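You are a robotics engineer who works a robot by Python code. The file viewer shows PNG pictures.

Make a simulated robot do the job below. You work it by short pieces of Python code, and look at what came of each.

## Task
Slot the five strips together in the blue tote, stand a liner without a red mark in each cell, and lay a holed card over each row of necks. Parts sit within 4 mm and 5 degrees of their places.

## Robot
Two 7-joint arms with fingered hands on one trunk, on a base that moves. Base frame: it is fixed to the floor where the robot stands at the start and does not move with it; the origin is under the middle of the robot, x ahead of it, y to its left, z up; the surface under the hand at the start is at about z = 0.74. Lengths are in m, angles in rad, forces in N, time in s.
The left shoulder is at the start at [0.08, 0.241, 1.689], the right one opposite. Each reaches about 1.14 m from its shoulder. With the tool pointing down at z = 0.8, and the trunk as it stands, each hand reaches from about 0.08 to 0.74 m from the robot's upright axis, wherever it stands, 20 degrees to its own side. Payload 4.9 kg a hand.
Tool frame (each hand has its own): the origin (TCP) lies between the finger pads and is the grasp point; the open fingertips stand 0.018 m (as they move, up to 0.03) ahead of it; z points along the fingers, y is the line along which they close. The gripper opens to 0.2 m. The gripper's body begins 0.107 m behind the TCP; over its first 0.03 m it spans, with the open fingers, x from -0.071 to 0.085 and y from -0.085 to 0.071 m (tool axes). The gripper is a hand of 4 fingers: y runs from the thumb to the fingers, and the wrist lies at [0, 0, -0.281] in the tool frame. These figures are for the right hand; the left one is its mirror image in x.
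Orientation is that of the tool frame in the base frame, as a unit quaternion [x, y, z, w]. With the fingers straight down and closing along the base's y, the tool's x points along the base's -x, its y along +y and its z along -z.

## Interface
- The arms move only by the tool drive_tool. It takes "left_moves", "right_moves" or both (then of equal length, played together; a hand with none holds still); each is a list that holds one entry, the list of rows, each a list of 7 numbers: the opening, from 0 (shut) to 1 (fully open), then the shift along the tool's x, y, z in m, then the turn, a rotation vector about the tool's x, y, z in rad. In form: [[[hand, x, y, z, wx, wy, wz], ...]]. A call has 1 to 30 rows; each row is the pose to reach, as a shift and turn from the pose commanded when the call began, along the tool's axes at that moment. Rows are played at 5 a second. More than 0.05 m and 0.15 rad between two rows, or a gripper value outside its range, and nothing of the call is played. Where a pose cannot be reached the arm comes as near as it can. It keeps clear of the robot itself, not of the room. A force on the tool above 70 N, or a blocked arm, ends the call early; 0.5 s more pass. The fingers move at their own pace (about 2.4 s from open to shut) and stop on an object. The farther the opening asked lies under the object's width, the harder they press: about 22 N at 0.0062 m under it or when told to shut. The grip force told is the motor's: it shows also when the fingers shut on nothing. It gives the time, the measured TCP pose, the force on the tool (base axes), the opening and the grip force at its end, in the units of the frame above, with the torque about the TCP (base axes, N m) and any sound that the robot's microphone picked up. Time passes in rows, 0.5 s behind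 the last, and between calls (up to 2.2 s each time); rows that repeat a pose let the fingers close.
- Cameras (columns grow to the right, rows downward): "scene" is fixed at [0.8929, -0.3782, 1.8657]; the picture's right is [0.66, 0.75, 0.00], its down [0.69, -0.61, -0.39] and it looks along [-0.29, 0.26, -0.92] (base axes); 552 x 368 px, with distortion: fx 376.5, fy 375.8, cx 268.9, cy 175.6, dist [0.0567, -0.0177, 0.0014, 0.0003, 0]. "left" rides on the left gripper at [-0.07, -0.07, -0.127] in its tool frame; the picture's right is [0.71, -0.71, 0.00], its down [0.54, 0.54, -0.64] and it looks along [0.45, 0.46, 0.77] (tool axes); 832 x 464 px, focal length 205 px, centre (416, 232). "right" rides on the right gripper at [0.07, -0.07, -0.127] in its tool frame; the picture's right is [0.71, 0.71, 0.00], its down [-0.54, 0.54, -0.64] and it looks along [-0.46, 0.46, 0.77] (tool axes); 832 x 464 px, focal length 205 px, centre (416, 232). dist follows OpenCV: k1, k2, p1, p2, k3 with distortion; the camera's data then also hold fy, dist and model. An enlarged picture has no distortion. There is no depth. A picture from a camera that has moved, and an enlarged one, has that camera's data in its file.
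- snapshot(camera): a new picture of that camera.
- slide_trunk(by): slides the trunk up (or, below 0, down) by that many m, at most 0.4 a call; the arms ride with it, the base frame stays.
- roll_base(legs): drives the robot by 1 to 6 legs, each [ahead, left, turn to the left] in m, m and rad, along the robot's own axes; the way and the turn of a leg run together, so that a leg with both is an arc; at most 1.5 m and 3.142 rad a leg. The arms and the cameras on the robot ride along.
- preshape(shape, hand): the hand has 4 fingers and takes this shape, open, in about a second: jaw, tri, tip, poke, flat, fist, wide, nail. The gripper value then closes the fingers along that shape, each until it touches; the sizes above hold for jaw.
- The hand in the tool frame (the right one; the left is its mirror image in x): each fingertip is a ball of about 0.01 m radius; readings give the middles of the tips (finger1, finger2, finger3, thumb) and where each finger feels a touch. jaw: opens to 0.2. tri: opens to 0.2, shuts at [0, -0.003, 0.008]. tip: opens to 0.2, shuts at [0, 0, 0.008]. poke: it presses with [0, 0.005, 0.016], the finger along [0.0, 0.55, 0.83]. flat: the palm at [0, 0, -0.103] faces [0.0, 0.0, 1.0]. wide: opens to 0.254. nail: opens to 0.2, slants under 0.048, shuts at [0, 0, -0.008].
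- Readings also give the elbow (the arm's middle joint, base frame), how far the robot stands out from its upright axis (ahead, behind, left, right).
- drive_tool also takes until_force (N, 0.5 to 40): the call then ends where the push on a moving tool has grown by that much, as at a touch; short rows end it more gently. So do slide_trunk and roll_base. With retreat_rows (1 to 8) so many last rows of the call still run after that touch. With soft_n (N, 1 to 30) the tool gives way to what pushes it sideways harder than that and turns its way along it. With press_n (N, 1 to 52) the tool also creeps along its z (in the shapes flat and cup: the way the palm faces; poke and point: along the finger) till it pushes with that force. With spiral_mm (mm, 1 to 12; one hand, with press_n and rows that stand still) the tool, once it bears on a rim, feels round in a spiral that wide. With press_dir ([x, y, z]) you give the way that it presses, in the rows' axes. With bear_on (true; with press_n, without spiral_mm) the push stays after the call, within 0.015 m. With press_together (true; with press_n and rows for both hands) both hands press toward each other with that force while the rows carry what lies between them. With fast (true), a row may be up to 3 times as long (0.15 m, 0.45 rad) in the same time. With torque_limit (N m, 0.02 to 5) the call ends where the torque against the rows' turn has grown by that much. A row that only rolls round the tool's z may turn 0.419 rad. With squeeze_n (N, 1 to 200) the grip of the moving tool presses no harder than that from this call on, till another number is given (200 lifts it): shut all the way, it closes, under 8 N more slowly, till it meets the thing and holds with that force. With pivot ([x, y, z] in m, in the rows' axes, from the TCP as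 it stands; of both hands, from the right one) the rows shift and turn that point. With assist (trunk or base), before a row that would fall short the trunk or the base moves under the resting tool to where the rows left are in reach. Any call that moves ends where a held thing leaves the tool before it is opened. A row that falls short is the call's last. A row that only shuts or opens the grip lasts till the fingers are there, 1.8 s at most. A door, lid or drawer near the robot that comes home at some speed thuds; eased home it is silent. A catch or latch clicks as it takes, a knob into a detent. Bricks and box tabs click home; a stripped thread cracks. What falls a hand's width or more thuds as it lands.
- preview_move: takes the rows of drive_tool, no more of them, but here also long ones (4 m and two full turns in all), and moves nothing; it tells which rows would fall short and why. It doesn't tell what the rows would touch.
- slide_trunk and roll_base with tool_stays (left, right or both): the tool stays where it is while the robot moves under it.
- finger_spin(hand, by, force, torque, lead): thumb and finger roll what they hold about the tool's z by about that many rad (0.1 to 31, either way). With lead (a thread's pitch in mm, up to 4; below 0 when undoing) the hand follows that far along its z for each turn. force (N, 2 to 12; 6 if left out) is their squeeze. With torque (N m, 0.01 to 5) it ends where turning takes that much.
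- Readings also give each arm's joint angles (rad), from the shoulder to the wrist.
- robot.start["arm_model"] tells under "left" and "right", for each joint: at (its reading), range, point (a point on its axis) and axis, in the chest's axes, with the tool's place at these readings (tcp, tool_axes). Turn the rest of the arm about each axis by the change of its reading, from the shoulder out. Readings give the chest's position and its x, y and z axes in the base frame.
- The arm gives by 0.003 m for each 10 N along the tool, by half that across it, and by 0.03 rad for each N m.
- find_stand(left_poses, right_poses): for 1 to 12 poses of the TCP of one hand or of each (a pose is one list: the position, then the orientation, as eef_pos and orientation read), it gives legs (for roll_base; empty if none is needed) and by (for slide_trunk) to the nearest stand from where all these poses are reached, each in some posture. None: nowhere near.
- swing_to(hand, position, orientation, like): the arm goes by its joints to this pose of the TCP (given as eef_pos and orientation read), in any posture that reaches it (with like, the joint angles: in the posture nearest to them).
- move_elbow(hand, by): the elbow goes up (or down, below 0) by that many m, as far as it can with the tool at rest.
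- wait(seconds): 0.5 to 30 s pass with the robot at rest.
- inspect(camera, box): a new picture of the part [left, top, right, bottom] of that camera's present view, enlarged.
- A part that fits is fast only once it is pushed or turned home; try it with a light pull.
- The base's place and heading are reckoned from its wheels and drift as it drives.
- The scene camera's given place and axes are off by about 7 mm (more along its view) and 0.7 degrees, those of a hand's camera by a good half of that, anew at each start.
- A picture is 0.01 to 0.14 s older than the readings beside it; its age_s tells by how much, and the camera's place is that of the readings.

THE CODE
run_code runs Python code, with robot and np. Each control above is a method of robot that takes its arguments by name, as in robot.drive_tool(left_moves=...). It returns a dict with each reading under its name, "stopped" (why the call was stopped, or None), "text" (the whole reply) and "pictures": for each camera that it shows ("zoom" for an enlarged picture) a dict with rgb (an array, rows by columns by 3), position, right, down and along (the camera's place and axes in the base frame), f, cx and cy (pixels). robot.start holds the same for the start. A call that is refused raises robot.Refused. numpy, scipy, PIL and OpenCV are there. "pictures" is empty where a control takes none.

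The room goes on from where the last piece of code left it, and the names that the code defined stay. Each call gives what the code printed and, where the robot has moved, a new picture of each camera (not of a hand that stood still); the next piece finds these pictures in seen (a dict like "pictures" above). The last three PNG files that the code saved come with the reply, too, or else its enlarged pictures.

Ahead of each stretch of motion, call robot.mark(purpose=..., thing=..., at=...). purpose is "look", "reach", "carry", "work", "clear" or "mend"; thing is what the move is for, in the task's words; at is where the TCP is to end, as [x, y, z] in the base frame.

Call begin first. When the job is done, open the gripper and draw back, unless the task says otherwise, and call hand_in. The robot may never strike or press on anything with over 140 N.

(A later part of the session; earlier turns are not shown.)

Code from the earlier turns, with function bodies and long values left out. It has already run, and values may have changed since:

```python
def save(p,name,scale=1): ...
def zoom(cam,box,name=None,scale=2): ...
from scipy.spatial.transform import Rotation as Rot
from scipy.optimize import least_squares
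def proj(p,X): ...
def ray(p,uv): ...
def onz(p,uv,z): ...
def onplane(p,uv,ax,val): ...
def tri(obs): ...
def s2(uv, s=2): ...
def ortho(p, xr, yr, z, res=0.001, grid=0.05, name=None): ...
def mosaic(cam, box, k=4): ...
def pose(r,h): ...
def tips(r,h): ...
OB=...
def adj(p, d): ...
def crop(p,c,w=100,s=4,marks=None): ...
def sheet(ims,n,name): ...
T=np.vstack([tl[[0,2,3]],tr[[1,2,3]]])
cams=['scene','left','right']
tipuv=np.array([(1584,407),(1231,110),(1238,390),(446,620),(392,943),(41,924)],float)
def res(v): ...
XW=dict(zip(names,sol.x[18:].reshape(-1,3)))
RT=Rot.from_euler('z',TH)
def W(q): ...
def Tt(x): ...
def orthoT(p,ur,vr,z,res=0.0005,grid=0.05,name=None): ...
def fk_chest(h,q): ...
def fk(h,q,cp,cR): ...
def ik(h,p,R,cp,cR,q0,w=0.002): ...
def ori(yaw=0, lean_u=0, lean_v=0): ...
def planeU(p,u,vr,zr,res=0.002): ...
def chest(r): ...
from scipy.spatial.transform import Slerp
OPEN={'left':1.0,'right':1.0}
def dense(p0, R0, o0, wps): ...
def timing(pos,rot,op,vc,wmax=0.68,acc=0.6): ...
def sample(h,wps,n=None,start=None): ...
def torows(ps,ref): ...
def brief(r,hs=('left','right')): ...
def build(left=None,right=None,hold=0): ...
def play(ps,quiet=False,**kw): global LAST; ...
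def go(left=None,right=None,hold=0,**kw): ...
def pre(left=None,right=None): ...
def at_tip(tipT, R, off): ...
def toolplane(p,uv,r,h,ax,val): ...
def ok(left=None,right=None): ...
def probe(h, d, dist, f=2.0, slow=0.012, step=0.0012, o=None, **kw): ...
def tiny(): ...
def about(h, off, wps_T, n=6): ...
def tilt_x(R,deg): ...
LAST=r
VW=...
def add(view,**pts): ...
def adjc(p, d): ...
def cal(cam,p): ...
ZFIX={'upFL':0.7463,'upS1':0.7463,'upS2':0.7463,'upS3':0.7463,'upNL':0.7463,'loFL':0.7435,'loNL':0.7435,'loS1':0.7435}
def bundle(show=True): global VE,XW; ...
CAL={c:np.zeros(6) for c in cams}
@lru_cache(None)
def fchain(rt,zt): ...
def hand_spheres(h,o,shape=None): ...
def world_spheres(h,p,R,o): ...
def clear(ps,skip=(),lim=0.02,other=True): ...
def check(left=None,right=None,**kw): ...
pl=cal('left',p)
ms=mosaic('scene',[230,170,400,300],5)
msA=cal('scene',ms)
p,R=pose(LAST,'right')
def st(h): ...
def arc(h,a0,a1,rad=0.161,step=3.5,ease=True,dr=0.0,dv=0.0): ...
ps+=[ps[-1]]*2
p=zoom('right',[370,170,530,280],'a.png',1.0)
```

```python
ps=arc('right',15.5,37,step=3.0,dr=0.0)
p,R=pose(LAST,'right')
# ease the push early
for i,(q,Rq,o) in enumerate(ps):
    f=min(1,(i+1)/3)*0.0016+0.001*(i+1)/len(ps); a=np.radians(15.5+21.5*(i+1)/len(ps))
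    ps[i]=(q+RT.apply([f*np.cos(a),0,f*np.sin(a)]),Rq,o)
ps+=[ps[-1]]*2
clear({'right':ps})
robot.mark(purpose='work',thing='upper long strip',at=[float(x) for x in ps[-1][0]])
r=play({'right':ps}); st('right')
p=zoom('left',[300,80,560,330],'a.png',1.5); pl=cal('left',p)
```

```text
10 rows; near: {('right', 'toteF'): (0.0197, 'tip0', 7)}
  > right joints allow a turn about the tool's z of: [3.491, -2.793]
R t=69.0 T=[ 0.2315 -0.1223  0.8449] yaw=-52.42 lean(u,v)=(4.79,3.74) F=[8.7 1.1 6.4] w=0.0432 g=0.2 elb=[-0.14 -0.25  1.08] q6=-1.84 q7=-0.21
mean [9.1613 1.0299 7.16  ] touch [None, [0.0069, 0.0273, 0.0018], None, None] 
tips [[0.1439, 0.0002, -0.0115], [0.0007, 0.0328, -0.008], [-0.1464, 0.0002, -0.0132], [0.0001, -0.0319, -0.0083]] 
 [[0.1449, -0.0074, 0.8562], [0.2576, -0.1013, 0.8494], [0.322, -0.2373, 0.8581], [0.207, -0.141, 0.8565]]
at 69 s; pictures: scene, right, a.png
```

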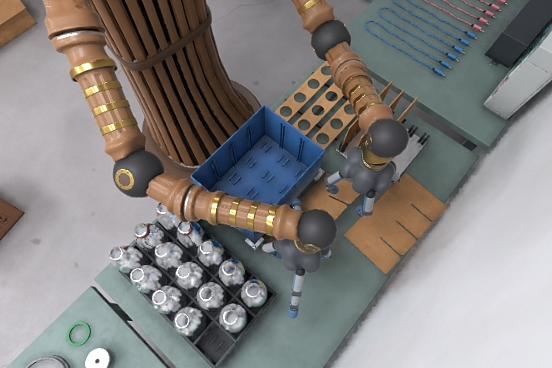

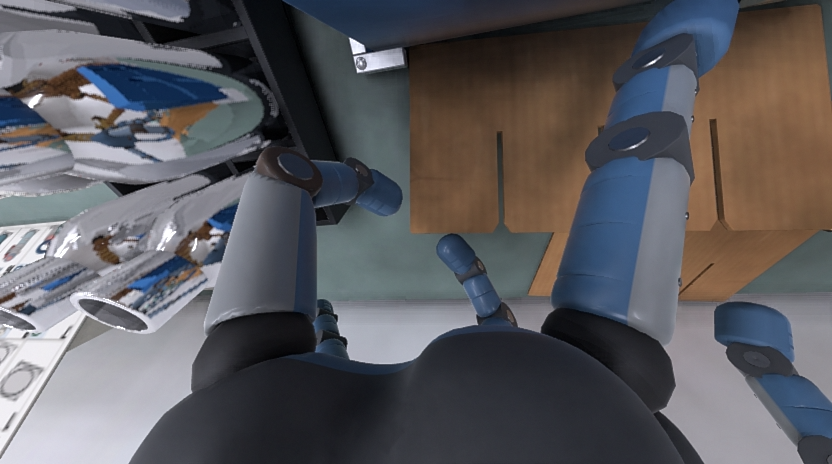

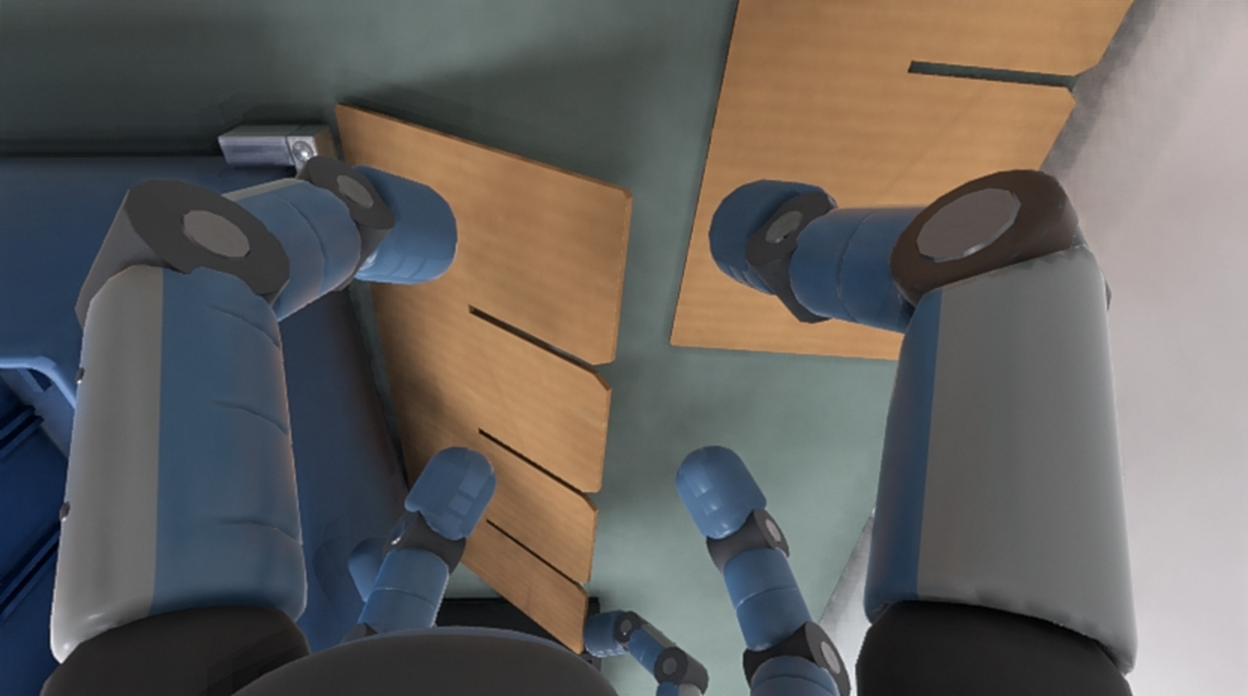

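```python
HL,HH=0.1485,0.161
def fit_rigid(obs,x0,prior=None):
    # obs: (picture, uv, local point); local = (thickness dir, along, up); x = origin (table axes), rotvec (table axes)
    def f(x):
        R=Rot.from_rotvec(x[3:]); r=[(proj(p,W(x[:3]+R.apply(l)))[0]-uv)/p['f']*np.linalg.norm(W(x[:3]+R.apply(l))-p['position'])*1000 for p,uv,l in obs]
        r=np.concatenate(r)
        return np.r_[r,prior(x)] if prior else r
    s=least_squares(f,x0,loss='soft_l1'); print('res mm',np.round(s.fun,1)); return s.x[:3],Rot.from_rotvec(s.x[3:])
pr=cal('right',LAST['pictures']['right']); t_=-0.0015
obs=[(pl,s2(uv,1.5),l) for uv,l in (((337,104),(t_,HL,0)),((631,192),(t_,HL,HH)),((470,308),(t_,0.0765,0.0805)),((480,431),(t_,0,0.0805)),((487,520),(t_,-0.0765,0.0805)),((584,654),(t_,-HL,HH)))]
obs+=[(pr,np.array(uv,float),l) for uv,l in (((408,45),(t_,-HL,0)),((411,232),(t_,-HL,HH)),((500,132),(t_,-0.0765,0.0805)),((713,119),(t_,0.0765,0.0805)))]
so,sR=fit_rigid(obs,np.array([0.13,0.02,0.742,0,0.92,0]))
print(so,sR.as_euler('yxz',degrees=True)); 
for l in ((0,HL,0),(0,-HL,0),(0,0.0765,HH),(0,-0.118,HH)): print(l,so+sR.apply(l))
```

```text
Traceback (most recent call last):
  File "code45", line 10, in <module>
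    pr=cal('right',LAST['pictures']['right']); t_=-0.0015
                   ~~~~~~~~~~~~~~~~^^^^^^^^^
KeyError: 'right'
at 69 s; pictures: none, as the robot has not moved
```

```python
pr=cal('right',seen['right'] if 'right' in seen else robot.snapshot(camera='right')['pictures']['right']); t_=-0.0015
obs=[(pl,s2(uv,1.5),l) for uv,l in (((337,104),(t_,HL,0)),((631,192),(t_,HL,HH)),((470,308),(t_,0.0765,0.0805)),((480,431),(t_,0,0.0805)),((487,520),(t_,-0.0765,0.0805)),((584,654),(t_,-HL,HH)))]
obs+=[(pr,np.array(uv,float),l) for uv,l in (((408,45),(t_,-HL,0)),((411,232),(t_,-HL,HH)),((500,132),(t_,-0.0765,0.0805)),((713,119),(t_,0.0765,0.0805)))]
so,sR=fit_rigid(obs,np.array([0.13,0.02,0.742,0,0.92,0]))
print(so,sR.as_euler('yxz',degrees=True)); 
for l in ((0,HL,0),(0,-HL,0),(0,0.0765,HH),(0,-0.118,HH)): print(l,so+sR.apply(l))
```

```text
res mm [-0.6  0.3 -1.  -0.4  0.6 -0.9  0.3 -0.7  0.3  0.5 -2.8 -0.3  0.3 -0.2 -0.7  1.1 -1.9  0.   0.2  0.6]
[0.1292 0.0247 0.7398] [51.999  -0.4149 -3.6934]
(0, 0.1485, 0) [0.1387 0.1728 0.7387]
(0, -0.1485, 0) [ 0.1196 -0.1235  0.7408]
(0, 0.0765, 0.161) [0.2607 0.0935 0.8383]
(0, -0.118, 0.161) [ 0.2482 -0.1006  0.8397]
at 69 s; pictures: none, as the robot has not moved
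```

```python
def jawF(R,o):  # middle between the two far fingertips, tool frame
    a=0.01+0.1*o; P_=np.array([[a,0,0.008],[0,a,0.008],[-a,0,0.008],[0,-a,0.008]]); u=RT.inv().apply(R.apply(P_))[:,0]
    return P_[np.argsort(u)[2:]].mean(0)
RG=Rot.from_euler('z',-3.7,degrees=True)*ori(-225,8); o1=0.466
E=so+sR.apply([0,0.0765,HH]); Fo=jawF(RG,o1)
du=Rot.from_euler('z',-3.7,degrees=True).apply([1,0,0])
q1=at_tip(E+du*0.022+[0,0,0.02],RG,Fo); q2=at_tip(E+du*0.018+[0,0,-0.021],RG,Fo); q3=at_tip(E+du*0.001+[0,0,-0.021],RG,Fo)
wl=[dict(p=q1,R=RG,o=o1,b=0.01),dict(p=q2,b=0.008,v=0.08),dict(p=q3,v=0.03)]
check(wl,None)
```

```text
8 rows; near: {'hands': (0.0372, 'f1', 'tip0', 7)}
reach True
at 69 s; pictures: scene
```

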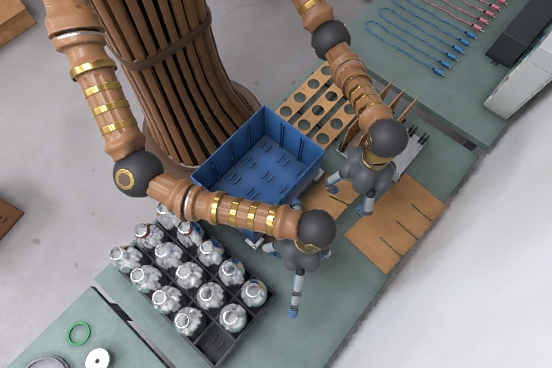

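```python
robot.mark(purpose='reach',thing='upper long strip',at=[float(x) for x in q3])
r=go(wl,None); st('left'); print(RT.inv().apply(r['right_ft_force']))
p=zoom('left',[330,120,510,290],'a.png',1.5)
p=zoom('right',[620,170,832,330],'b.png',1.0)
```

```text
> left joints allow a turn about the tool's z of: [1.396, -4.887]
L t=70.9 T=[0.223  0.0959 0.8317] yaw=131.98 lean(u,v)=(7.78,-0.73) F=[0.1 0.4 0.2] w=0.0945 g=0.0 elb=[-0.07  0.34  1.03] q6=-1.95 q7=-1.68
mean None touch None 
tips [[-0.0571, -0.0003, 0.0082], [-0.0001, 0.0565, 0.0081], [0.0568, -0.0001, 0.0083], [0.0002, -0.0566, 0.0083]] 
 [[0.1845, 0.1388, 0.8292], [0.18, 0.0585, 0.8289], [0.2593, 0.0537, 0.8178], [0.2639, 0.1336, 0.8182]]
[7.0482 2.335  5.8   ]
at 71 s; pictures: scene, right, left, a.png, b.png
```

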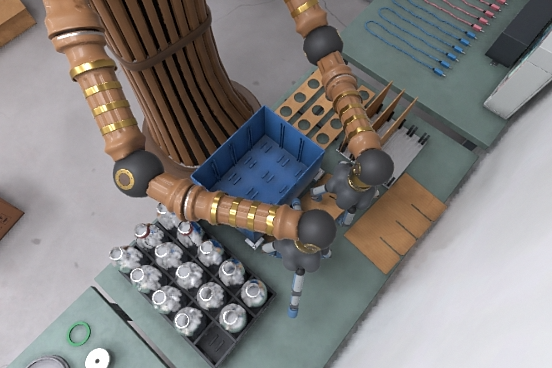

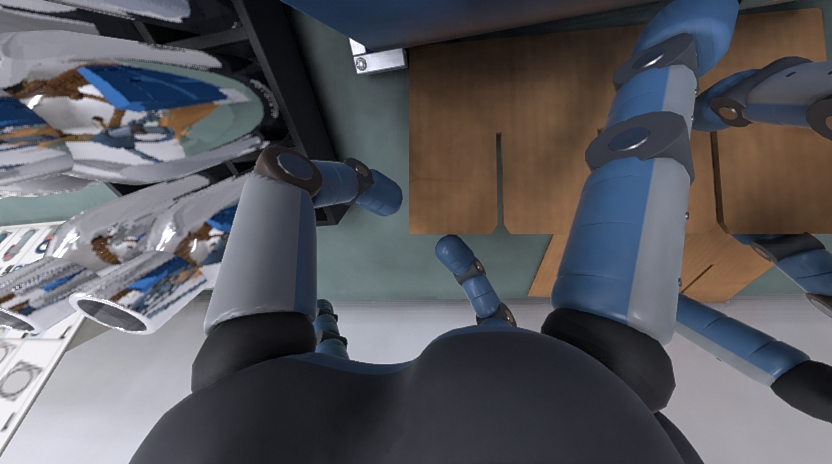

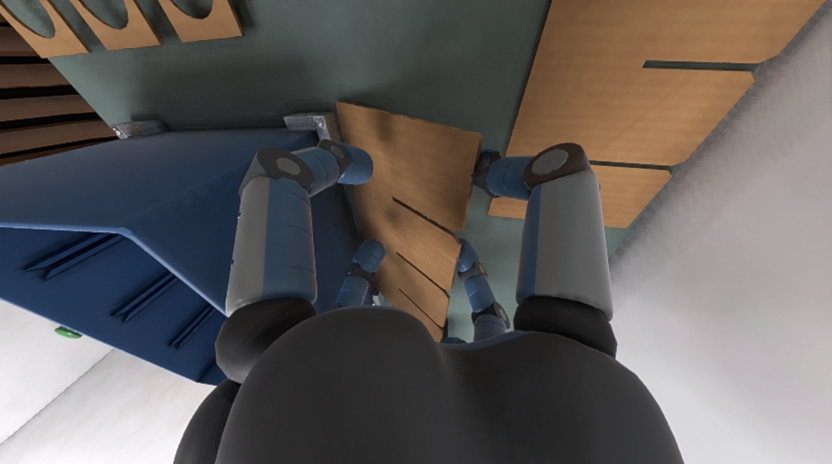

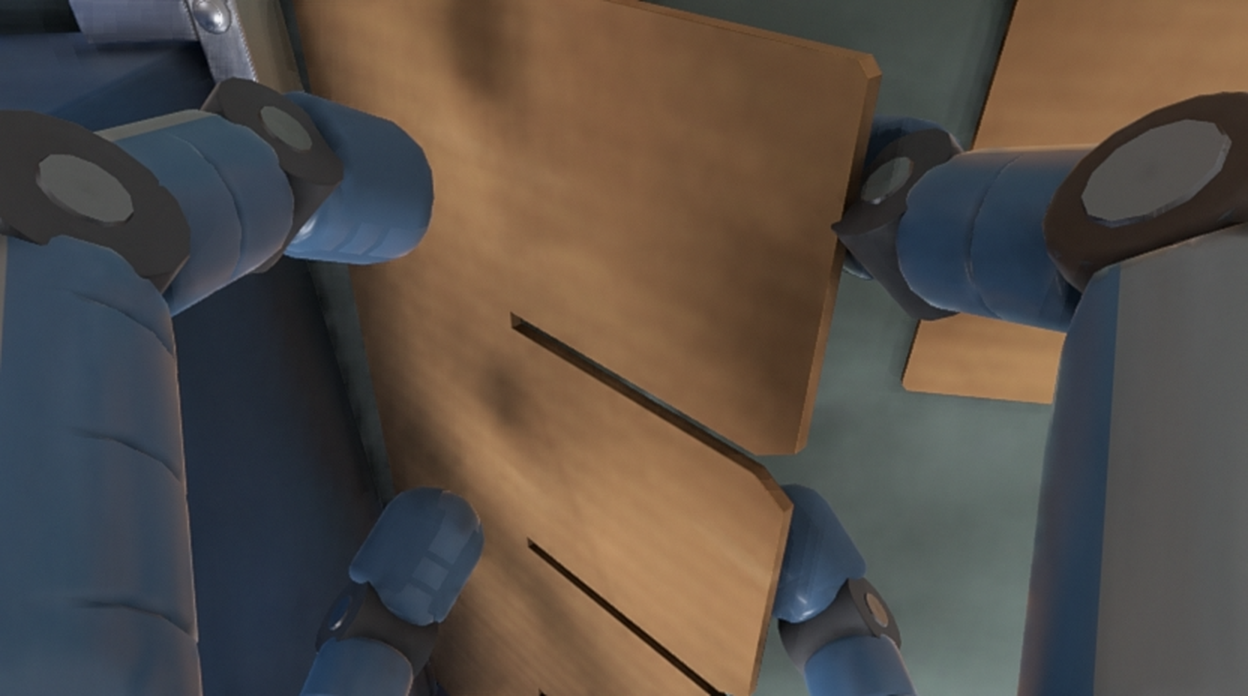

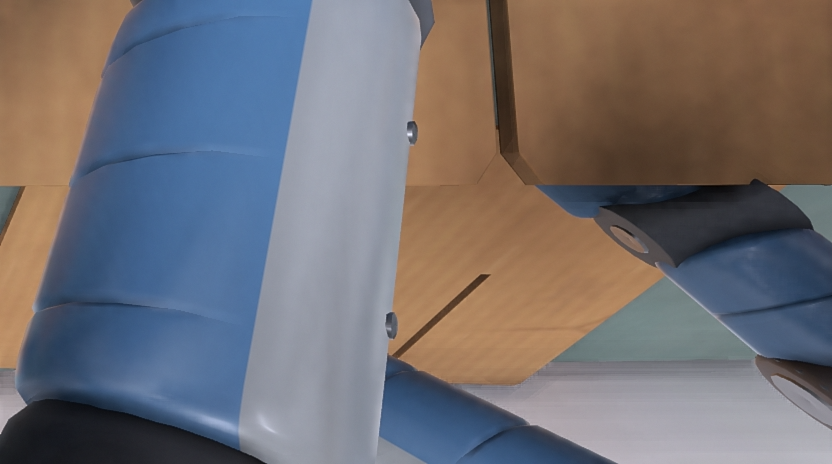

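```python
p,R=pose(LAST,'right')
wr=[dict(p=p+RT.apply([0.007,0,-0.001]),v=0.015),dict(p=p+RT.apply([0.028,-0.005,0.018]),v=0.08,b=0.01),dict(p=W([0.295,-0.17,0.95]),b=0.04),dict(p=W([0.295,-0.28,0.975]),R=tilt_x(ori(-52),0))]
check(None,wr)
robot.mark(purpose='clear',thing='upper long strip',at=[float(x) for x in wr[-1]['p']])
r=go(None,wr); st('left')
p=zoom('left',[300,80,560,345],'a.png',1.5); pl=cal('left',p)
```

```text
11 rows; near: {('right', 'toteF'): (0.0186, 'tip0', 0), 'hands': (0.0329, 'f1', 'tip0', 3)}
reach True
  > right joints allow a turn about the tool's z of: [4.014, -2.443]
R t=73.6 T=[ 0.2953 -0.2786  0.9727] yaw=-51.76 lean(u,v)=(0.57,0.07) F=[-0.1 -0.8  0.9] w=0.0457 g=0.1 elb=[-0.12 -0.3   1.18] q6=-1.83 q7=-0.52
mean None touch None 
tips [[-0.0571, -0.0003, 0.0082], [-0.0001, 0.0565, 0.0081], [0.0568, -0.0001, 0.0083], [0.0002, -0.0566, 0.0083]] 
 [[0.1846, 0.1387, 0.8292], [0.18, 0.0583, 0.8289], [0.2593, 0.0534, 0.8178], [0.264, 0.1333, 0.8182]]
at 74 s; pictures: scene, right, a.png
```

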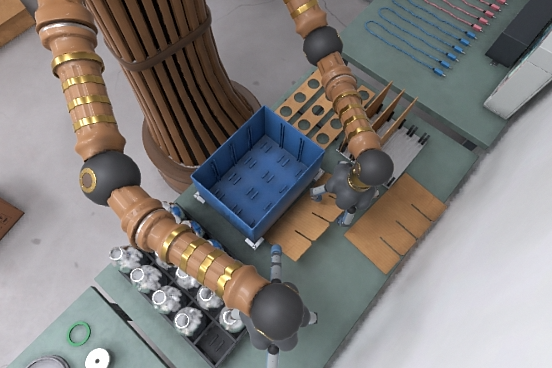

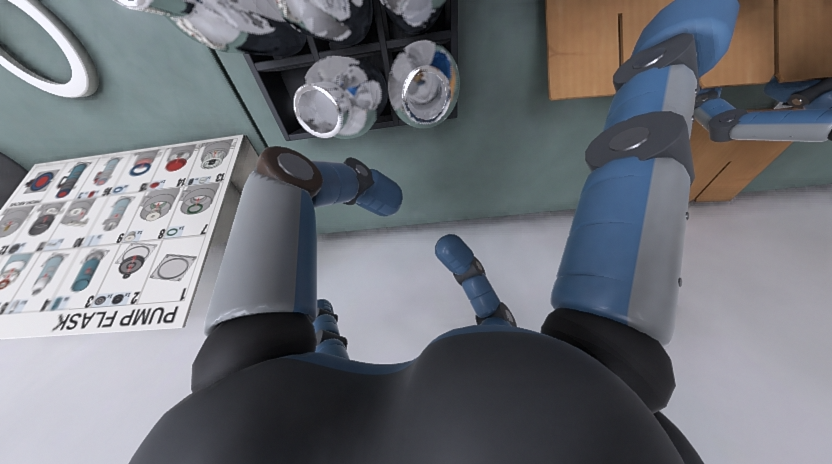

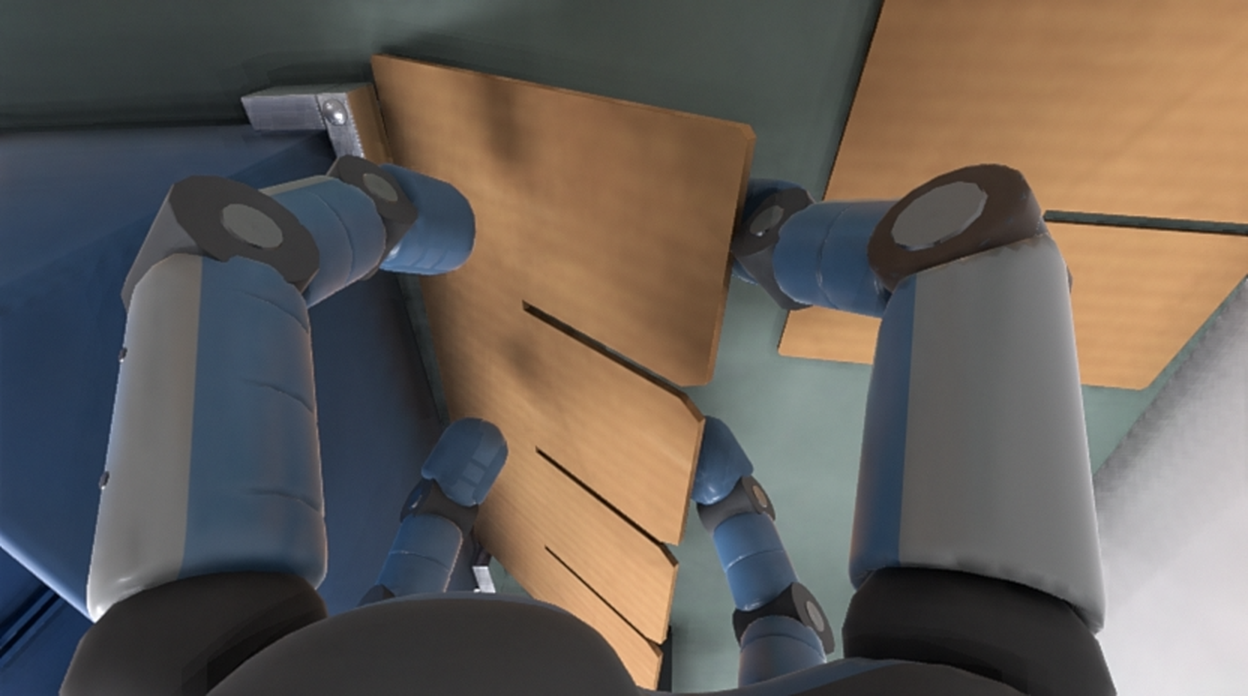

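```python
def raise_path(B,yaw,tipk=2,a_end=72.5,r_end=0.1435,lean=10,rad_end=0.022,n=12):
    p,R=pose(LAST,'left'); a0=0.01+0.1*OPEN['left']; dirs=np.array([[-1,0],[0,1],[1,0],[0,-1]])[tipk]
    Z_=Rot.from_euler('z',yaw,degrees=True); c=Tt(p+R.apply([dirs[0]*a0,dirs[1]*a0,0.008])); l=Z_.inv().apply(c-B)
    r0=np.hypot(l[0],l[2]); an0=np.degrees(np.arctan2(l[2],l[0])); print('start',r0,an0)
    Rm=Rot.from_euler('z',yaw-1.5,degrees=True)*ori(-225,8); Re=Rot.from_euler('z',yaw-0.5,degrees=True)*ori(-225,lean)
    sl=Slerp([0,0.2,1],Rot.concatenate([R,Rm,Re])); out=[]
    for t in np.linspace(0,1,n+1)[1:]:
        s=0.5*t+0.5*(0.5-0.5*np.cos(np.pi*t)); an=np.radians(an0+(a_end-an0)*s); r_=r0+(r_end-r0)*min(1,s*1.3)
        a=float(np.interp(s,[0,0.15,0.62,1],[a0,a0,0.029,rad_end])); Rr=sl(t)
        out.append((at_tip(B+Z_.apply([r_*np.cos(an),l[1],r_*np.sin(an)]),Rr,[dirs[0]*a,dirs[1]*a,0.008]),Rr,(a-0.01)/0.1))
    return out
def okps(ps):
    r=robot.preview_move(**{h+'_moves':[torows(ps[h][:30],pose(LAST,h))] for h in ps}); t=r['text'].split('\n')[0]; print(t[:400]); return t.startswith('every')
B=so+sR.apply([0,0.04,0]); B[2]=0.7405; print(B)
ps={'left':raise_path(B,-3.5)}
clear(ps); okps(ps); print(Tt(ps['left'][-1][0]))
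```

```text
[0.1317 0.0646 0.7405]
start 0.14959898473697233 31.267759121060234
12 rows; near: {('left', 'toteF'): (0.0006, 'f1', 11)}
every row is in reach
[0.1618 0.0752 0.8879]
at 74 s; pictures: scene
```

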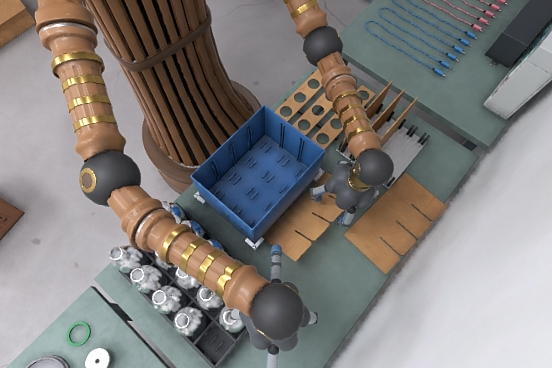

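```python
ps={'left':raise_path(B,-3.5,a_end=66.5,lean=13.5,rad_end=0.021)}
clear(ps); okps(ps); print(Tt(ps['left'][-1][0]))
```

```text
start 0.14959898473697233 31.267759121060234
12 rows; near: {('left', 'toteF'): (0.0164, 'f1', 11)}
every row is in reach
[0.1771 0.0735 0.8833]
at 74 s; pictures: scene
```

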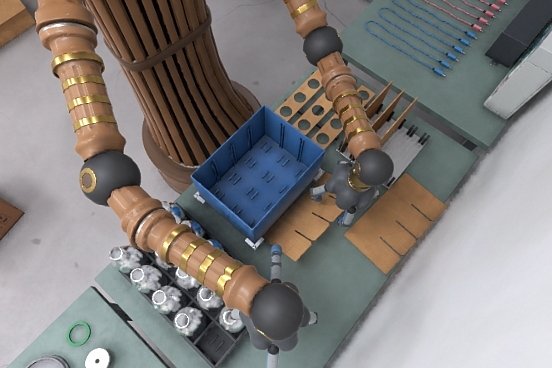

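```python
robot.mark(purpose='work',thing='upper long strip',at=[float(x) for x in ps['left'][-1][0]])
r=play(ps); st('left')
p=zoom('left',[320,20,520,330],'a.png',2); pl=cal('left',p)
```

```text
> left joints allow a turn about the tool's z of: [1.571, -4.363]
L t=76.5 T=[0.1778 0.0746 0.8842] yaw=131.68 lean(u,v)=(13.40,-0.80) F=[-1.3  0.4 -0.3] w=0.0271 g=20.1 elb=[-0.04  0.36  1.07] q6=-2.02 q7=-1.49
mean None touch [[-0.0067, -0.0021, 0.0031], [0.0011, 0.0058, 0.0015], [0.0069, 0.0015, 0.0017], [-0.0032, -0.0086, 0.002]] 
tips [[-0.0113, 0.0004, 0.0017], [0.0001, 0.0114, 0.0019], [0.0119, -0.0019, 0.0018], [-0.0007, -0.0138, 0.0026]] 
 [[0.1699, 0.0829, 0.8844], [0.169, 0.0671, 0.8842], [0.1863, 0.0669, 0.8802], [0.1869, 0.0842, 0.8795]]
at 76 s; pictures: scene, left, a.png
```

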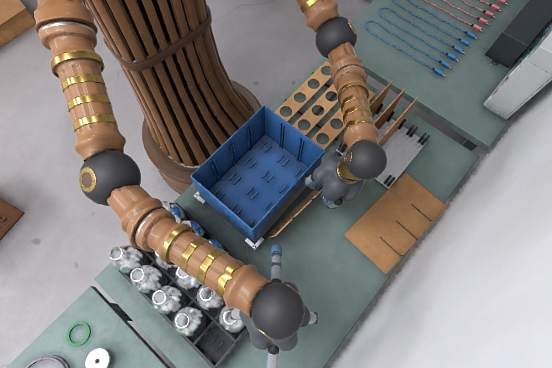

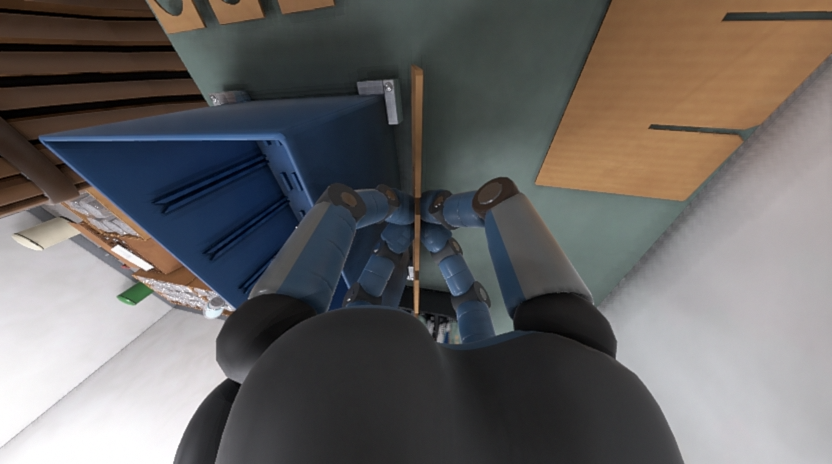

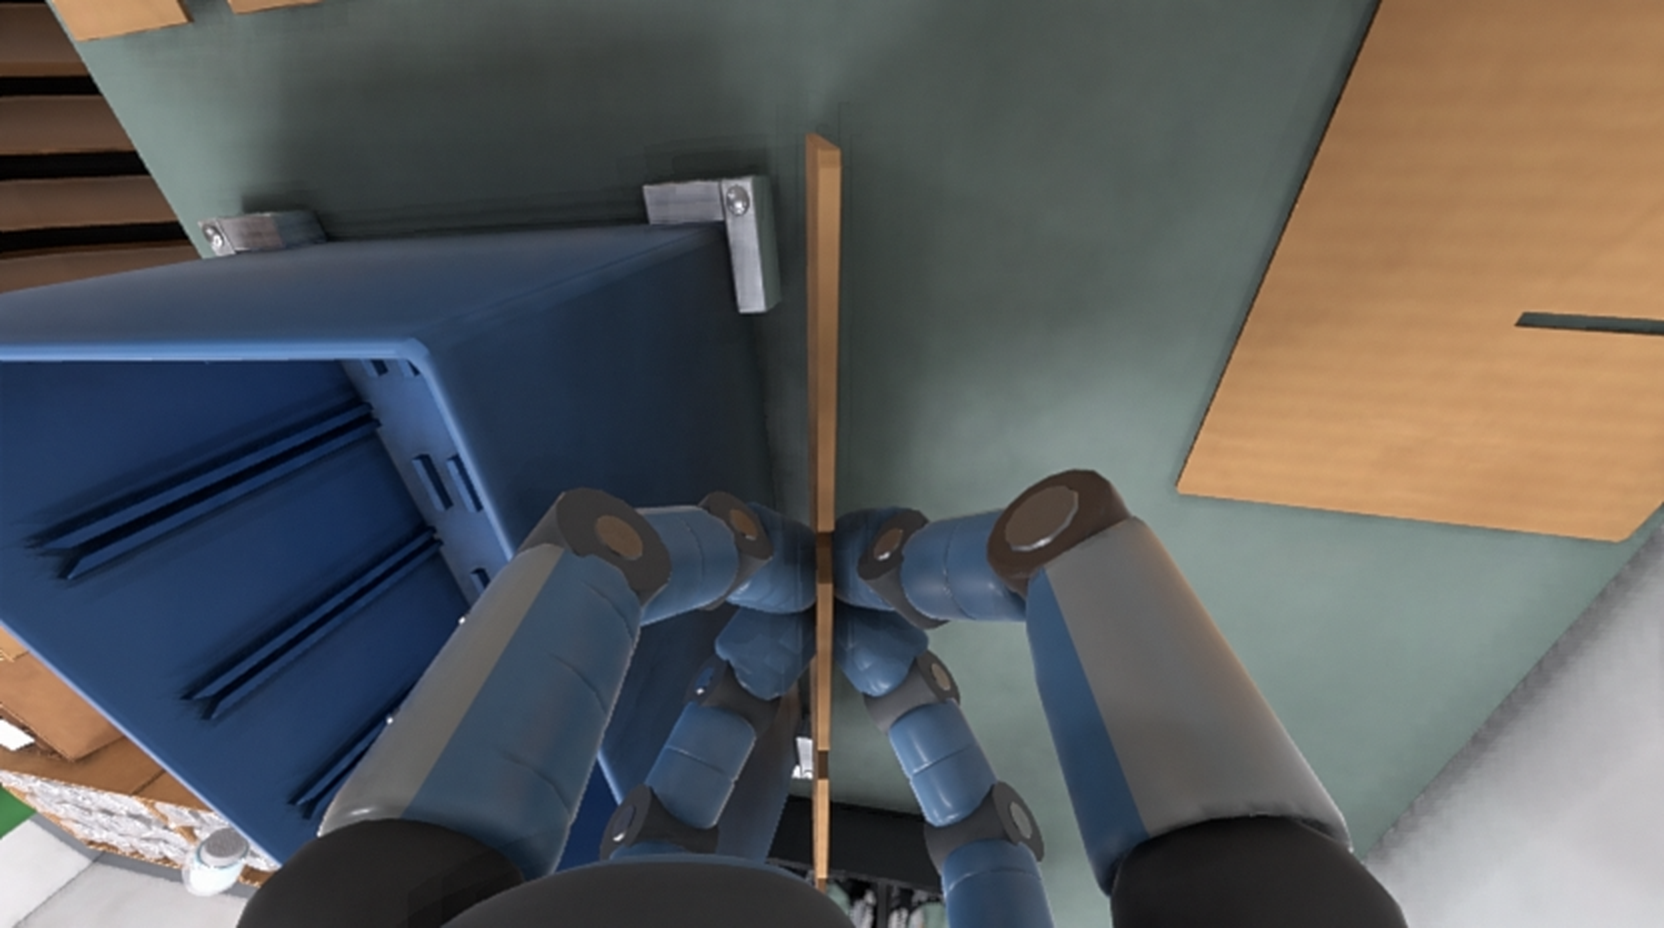

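```python
p,R=pose(LAST,'left')
RV=ori(-225,0)
wl=[dict(p=p+RT.apply([0.004,0,0.012]),v=0.05,b=0.005),dict(p=W([0.185,0.072,0.925]),R=RV,v=0.1)]
check(wl,None)
robot.mark(purpose='carry',thing='upper long strip',at=[float(x) for x in W([-0.036,0.05,0.89])])
r=go(wl,None); st('left')
r=robot.slide_trunk(by=0.175); LAST=r; brief(r); st('left')
```

```text
5 rows; near: {}
reach True
  > left joints allow a turn about the tool's z of: [1.92, -4.363]
L t=78.0 T=[0.1852 0.0704 0.9248] yaw=134.99 lean(u,v)=(0.15,0.05) F=[ 0.  -0.5 -0.7] w=0.0249 g=10.8 elb=[-0.03  0.42  1.1 ] q6=-1.90 q7=-1.24
mean None touch [[-0.0059, -0.0014, 0.0029], [0.001, 0.0065, 0.0029], [0.007, 0.004, 0.003], [-0.0052, -0.0093, 0.0039]] 
tips [[-0.0118, 0.0008, 0.0032], [0.0002, 0.0121, 0.0032], [0.0133, -0.0007, 0.0022], [0.0001, -0.0148, 0.0037]] 
 [[0.1763, 0.0782, 0.9216], [0.1768, 0.0617, 0.9216], [0.1951, 0.0615, 0.9226], [0.1957, 0.0808, 0.9211]]
L t=80.8 T=[0.1852 0.0723 1.0989] yaw=134.99 lean(u,v)=(0.26,0.00) F=[-0.5 -0.3 -0.1] w=0.0265 g=15.5 elb=[-0.02  0.41  1.27] q6=-1.90 q7=-1.24
R t=80.8 T=[ 0.2956 -0.2795  1.1466] yaw=-51.76 lean(u,v)=(0.57,0.07) F=[0.7 0.3 0. ] w=0.0457 g=0.0 elb=[-0.12 -0.3   1.36] q6=-1.82 q7=-0.52
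mean None touch [[-0.0058, -0.0009, 0.0022], [0.0015, 0.0071, 0.0013], [0.0067, 0.0033, 0.0018], [-0.0036, -0.0087, 0.0028]] 
tips [[-0.0115, 0.001, 0.0019], [0.0005, 0.0117, 0.0021], [0.0117, -0.0012, 0.0027], [0.0, -0.0139, 0.0035]] 
 [[0.1764, 0.0797, 1.097], [0.1773, 0.0636, 1.0968], [0.1943, 0.0648, 1.0962], [0.195, 0.0821, 1.0954]]
at 81 s; pictures: scene, right, left
```

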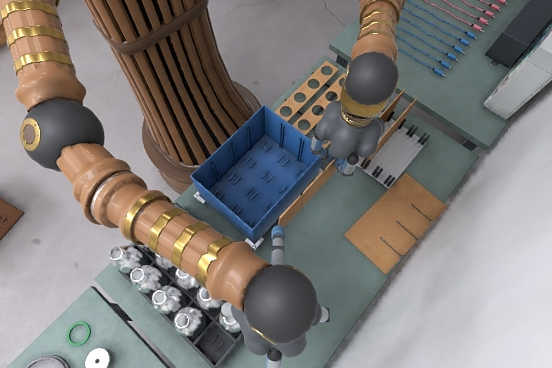

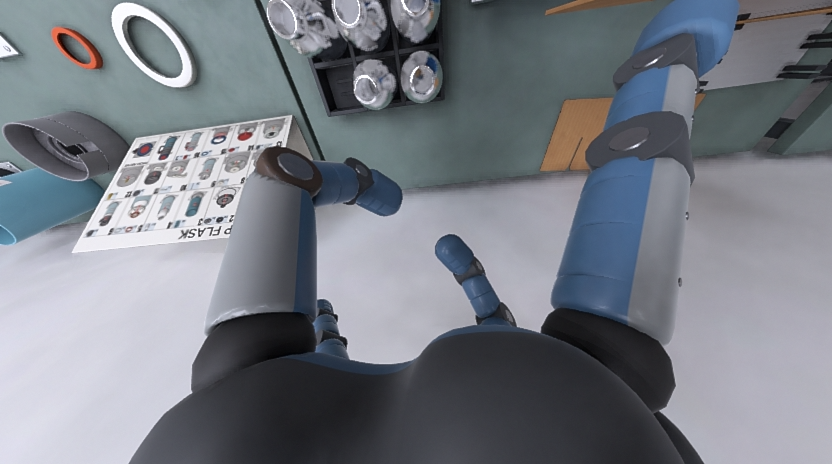

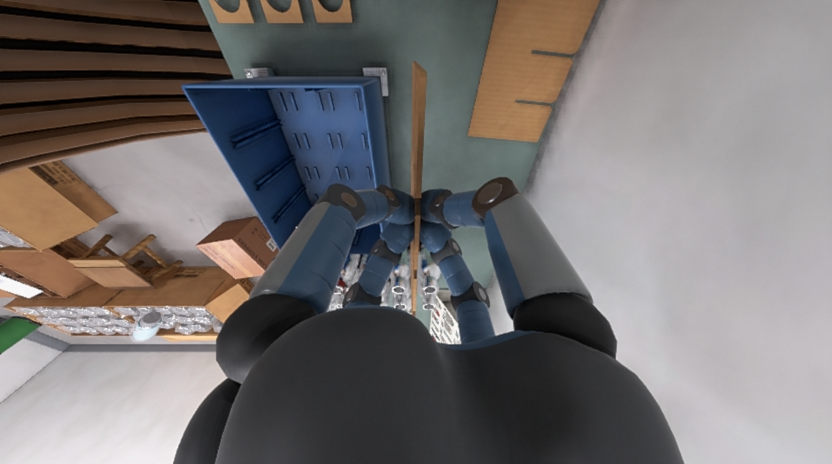

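```python
wl=[dict(p=W([-0.036,0.051,1.082]),R=RV)]
OPEN['left']=0.0
check(wl,None)
r=go(wl,None,squeeze_n=18); st('left')
ms=mosaic('scene',[180,60,340,260],6); save(ms,'a.png')
ml=mosaic('left',[300,20,540,340],4); save(ml,'b.png')
```

```text
7 rows; near: {}
reach True
  > left joints allow a turn about the tool's z of: [2.443, -3.665]
L t=82.7 T=[-0.0371  0.0508  1.0838] yaw=134.99 lean(u,v)=(-0.26,0.25) F=[ 0.7  0.4 -0.2] w=0.0248 g=18.3 elb=[-0.01  0.46  1.32] q6=-1.71 q7=-0.60
mean None touch [[-0.0053, -0.0006, 0.0021], [0.0006, 0.0066, 0.0027], [0.0078, 0.0026, 0.0028], [-0.0037, -0.0072, 0.0029]] 
tips [[-0.0115, 0.001, 0.0019], [0.0005, 0.0117, 0.0021], [0.0122, -0.0009, 0.0028], [0.0, -0.0139, 0.0035]] 
 [[-0.046, 0.0582, 1.0818], [-0.045, 0.0421, 1.0817], [-0.0279, 0.0427, 1.0811], [-0.0273, 0.0606, 1.0803]]
at 83 s; pictures: scene, left, a.png, b.png
```

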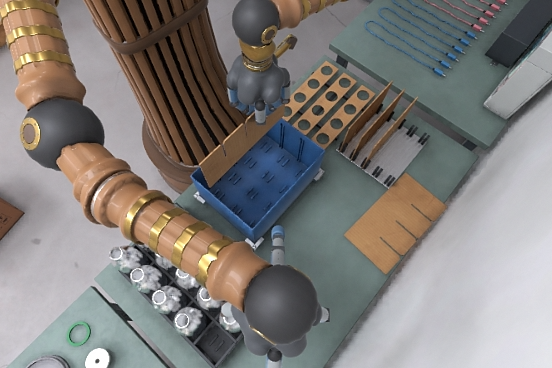

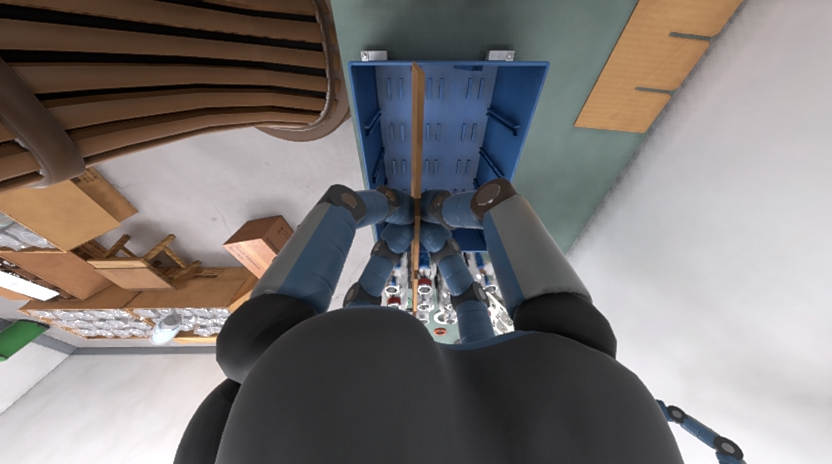

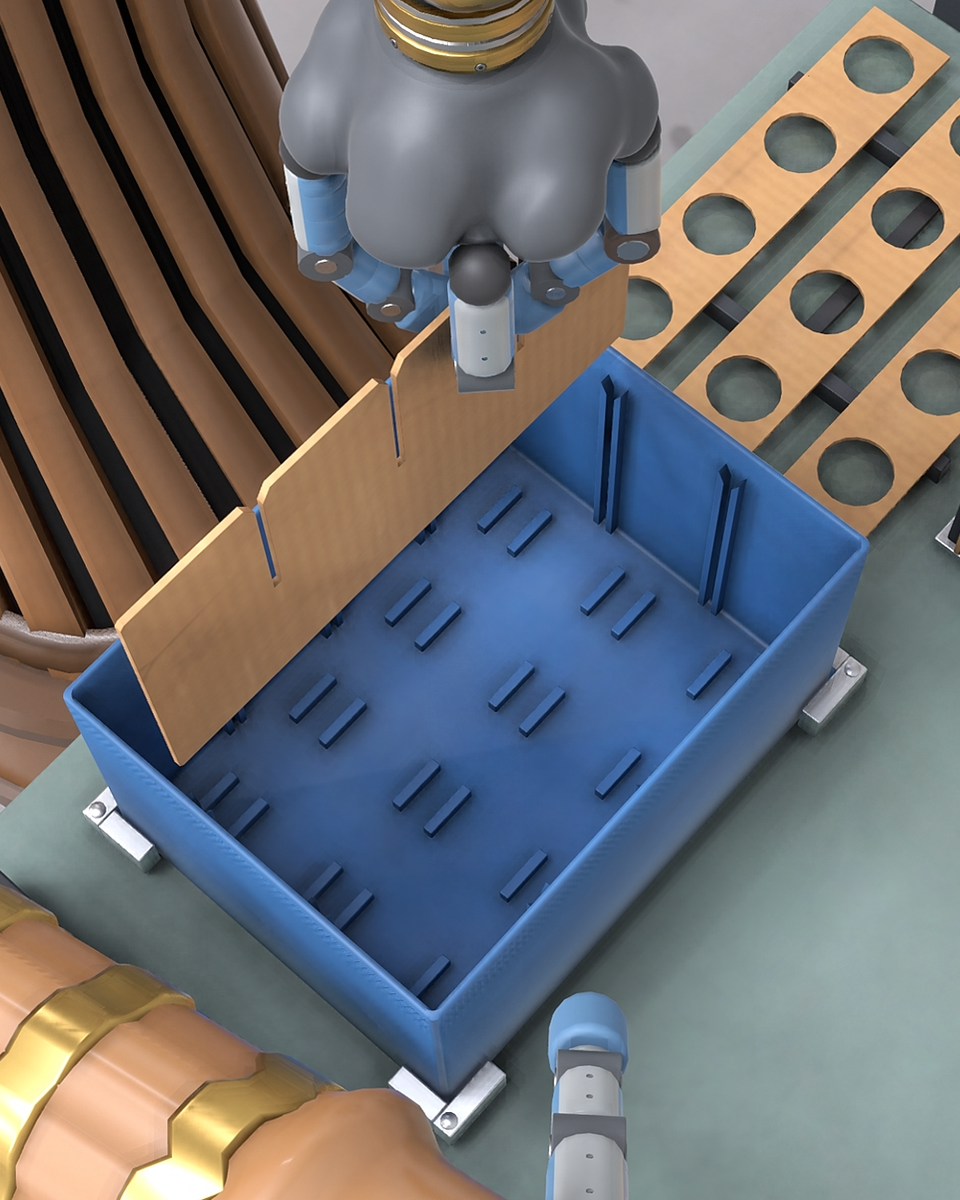

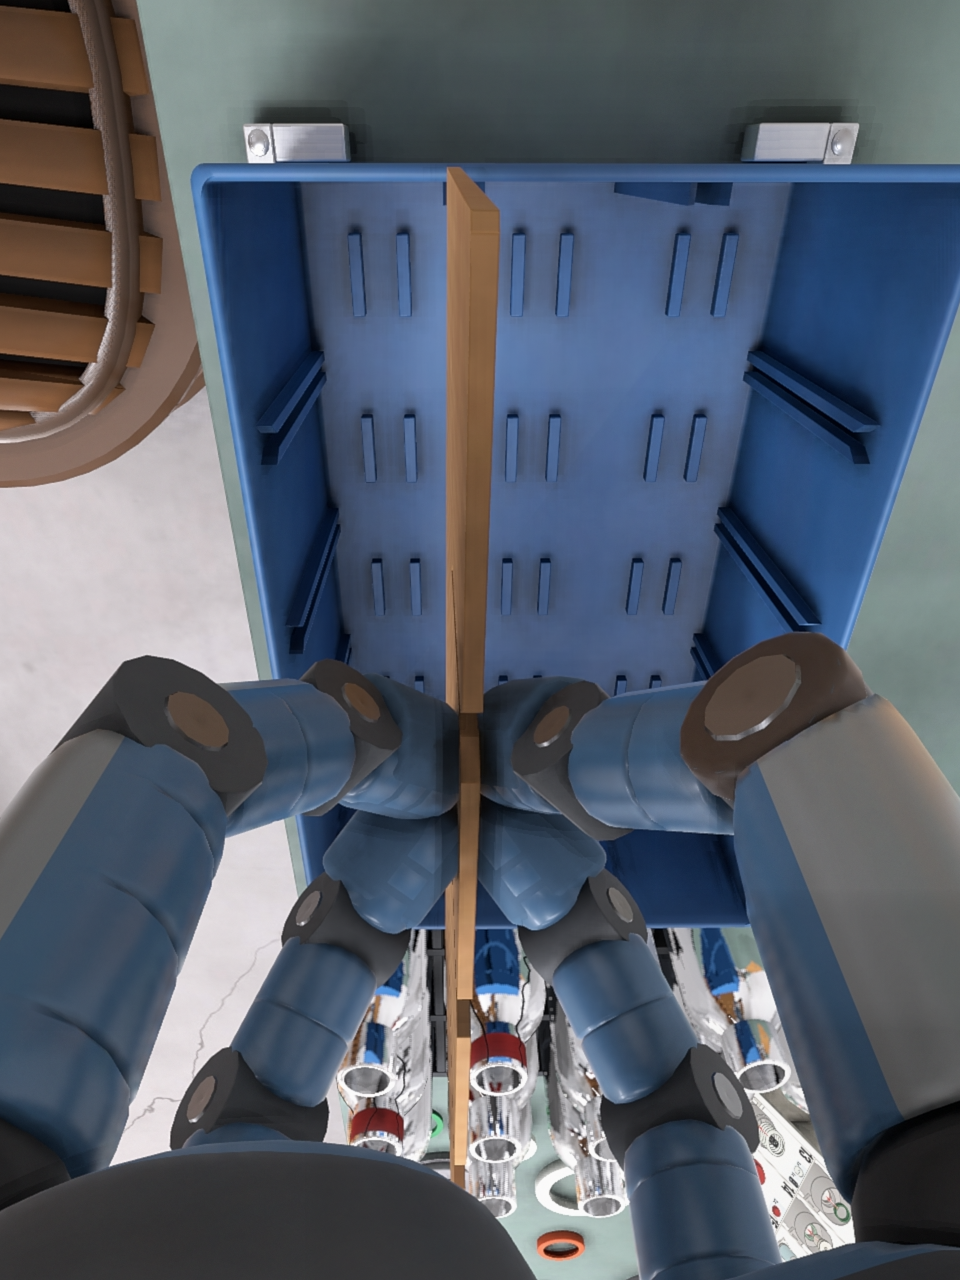

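```python
VW['S2']=('scene',ms); VW['L2']=('left',ml)
sp={'00a':((517,488),(481,526)),'00b':((547,512),(511,551)),'01a':((426,582),(389,620)),'01b':((456,605),(419,645)),'02a':((331,676),(293,717)),'02b':((361,701),(323,741)),
'10a':((620,570),(584,609)),'10b':((651,594),(615,634)),'11a':((529,663),(492,704)),'11b':((560,689),(523,730)),'12a':((435,762),(397,803)),'12b':((466,788),(428,830)),
'20a':((727,652),(690,693)),'21a':((636,751),(599,792)),'22a':((542,853),(504,893))}
lp={'00a':((354,234),(359,317)),'00b':((403,234),(405,317)),'10a':((519,234),(517,317)),'10b':((568,234),(563,317)),'20a':((683,234),(673,316)),
'01a':((366,416),(370,481)),'01b':((409,416),(411,481)),'11a':((513,416),(511,481)),'11b':((555,416),(552,481)),'21a':((657,416),(650,481)),
'02a':((376,561),(379,614)),'02b':((415,561),(416,614)),'12a':((507,561),(506,613)),'12b':((545,561),(543,613)),'22a':((639,561),(632,613))}
for k in sp:
    for e in (0,1): OB['q'+k+'LR'[e]]={'S2':sp[k][e],'L2':lp[k][e]}
add('S2',brFL=(851,668),brNR=(97,809),brFR=(449,1120),h00=(878,64),h01=(800,143),h02=(719,223),h13=(743,388),h12=(826,299),h23=(856,471))
add('L2',brNL=(258,142),brFL=(842,142))
import inspect as _i
def bundle(show=True):
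    global XW,VE
    names=[n for n in OB if len(OB[n])>1]; vs=[v for v in VW if VW[v][0]!='scene']
    X0=np.array([tri([(cal(*VW[c]),uv) for c,uv in OB[n].items()])[0] for n in names])
    idx={v:[i for i,n in enumerate(names) if v in OB[n]] for v in VW}
    obs={v:np.array([OB[names[i]][v] for i in idx[v]],float).reshape(-1,2) for v in VW}
    k=18+6*len(vs); G=[[i for i,n in enumerate(names) if n.startswith(g)] for g in ('br','rim','h','n','s','q')]
    zi=[names.index(n) for n in ZFIX]; zv=np.array(list(ZFIX.values()))
    def cam_(v,x):
        c=cams.index(VW[v][0]); d=x[6*c:6*c+6].copy()
        if v in vs: j=vs.index(v); d=d+x[18+6*j:24+6*j]
        return adjc(VW[v][1],d)
    def res(x):
        X=x[k:].reshape(-1,3); r=[((proj(cam_(v,x),X[idx[v]])-obs[v])/1.5).ravel() for v in VW if len(idx[v])]
        r+=[x[0:3]/0.005,x[3:6]/0.008,x[6:9]/0.003,x[9:12]/0.006,x[12:15]/0.003,x[15:18]/0.006]
        e=x[18:k].reshape(-1,6); r+=[(e[:,:3]/0.0005).ravel(),(e[:,3:]/0.001).ravel()]
        r+=[((proj(cam_('scene',x),T)-tipuv)/8).ravel()]
        r+=[(X[g,2]-X[g,2].mean())/0.0007 for g in G]+[(X[zi,2]-zv)/0.001]
        return np.concatenate(r)
    s=least_squares(res,np.r_[np.concatenate([CAL[c] for c in cams]),np.zeros(k-18),X0.ravel()],loss='soft_l1',x_scale='jac',max_nfev=60)
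    for i,c in enumerate(cams): CAL[c]=s.x[6*i:6*i+6]
    XW=dict(zip(names,s.x[k:].reshape(-1,3))); VE={v:cam_(v,s.x) for v in VW}
    print(s.x[:18].reshape(-1,6), np.sqrt(np.mean(s.fun**2)), np.abs(s.x[18:k]).max())
    for n in names:
        e=max(np.abs(proj(VE[c],XW[n])[0]-uv).max() for c,uv in OB[n].items())
        if (show and n.startswith(show)) or e>4: print(n,Tt(XW[n]),'%.1f'%e,end=' | ')
    print()
bundle(('br','rim','q','s'))
```

```text
[[-0.0014 -0.0034 -0.0012 -0.0095  0.0031  0.0009]
 [-0.0003  0.0031 -0.0069  0.0043  0.0016  0.0051]
 [-0.0018  0.0037  0.0042  0.0036 -0.0044  0.0056]] 0.4778051783053754 0.0007196684477950866
brFL [0.1253 0.158  0.7616] 0.6 | brNL [-0.12    0.1587  0.7615] 0.5 | brNR [-0.1206 -0.1622  0.7614] 1.7 | brFR [ 0.1245 -0.162   0.7613] 1.7 | rimFL [0.1153 0.1475 0.915 ] 2.1 | rimNR [-0.1094 -0.1527  0.9144] 1.6 | rimFR [ 0.1147 -0.1523  0.9148] 0.4 | s1R [0.1228 0.2576 0.903 ] 1.0 | s2R [0.168  0.258  0.9028] 3.8 | s3R [0.2129 0.2581 0.9031] 2.2 | s1L [0.1238 0.4802 0.903 ] 0.7 | s2L [0.1687 0.4795 0.903 ] 0.1 | s3L [0.2141 0.4793 0.903 ] 0.6 | q00aL [-0.0838  0.127   0.7493] 0.6 | q00aR [-0.0839  0.0954  0.7494] 1.1 | q00bL [-0.0615  0.1269  0.7493] 0.8 | q00bR [-0.0616  0.0952  0.7493] 1.1 | q01aL [-0.0841  0.0516  0.7491] 1.4 | q01aR [-0.0841  0.0205  0.7493] 1.0 | q01bL [-0.0621  0.0517  0.7492] 0.6 | q01bR [-0.0619  0.0203  0.7492] 1.1 | q02aL [-0.0847 -0.0237  0.7491] 0.8 | q02aR [-0.0844 -0.0549  0.7493] 1.2 | q02bL [-0.0625 -0.0238  0.7492] 0.9 | q02bR [-0.0626 -0.0547  0.7494] 0.9 | q10aL [-0.0084  0.1266  0.7492] 0.6 | q10aR [-0.0081  0.0949  0.7494] 0.4 | q10bL [0.0138 0.1265 0.7492] 0.8 | q10bR [0.0141 0.0948 0.7493] 0.4 | q11aL [-0.0091  0.0516  0.7494] 1.0 | q11aR [-0.0087  0.0202  0.7494] 0.6 | q11bL [0.013  0.0513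 0.7492] 0.6 | q11bR [0.0135 0.02   0.7494] 0.4 | q12aL [-0.0095 -0.0239  0.7493] 0.4 | q12aR [-0.0092 -0.0546  0.7495] 0.7 | q12bL [ 0.0124 -0.024   0.7492] 0.3 | q12bR [ 0.013  -0.0549  0.7494] 0.5 | q20aL [0.0666 0.1265 0.7493] 0.3 | q20aR [0.0669 0.0949 0.7494] 0.2 | q21aL [0.0661 0.051  0.7491] 0.8 | q21aR [0.0666 0.0198 0.7494] 0.5 | q22aL [ 0.0663 -0.0246  0.7492] 0.9 | q22aR [ 0.066  -0.0548  0.7496] 1.0 |
at 83 s; pictures: none, as the robot has not moved
```

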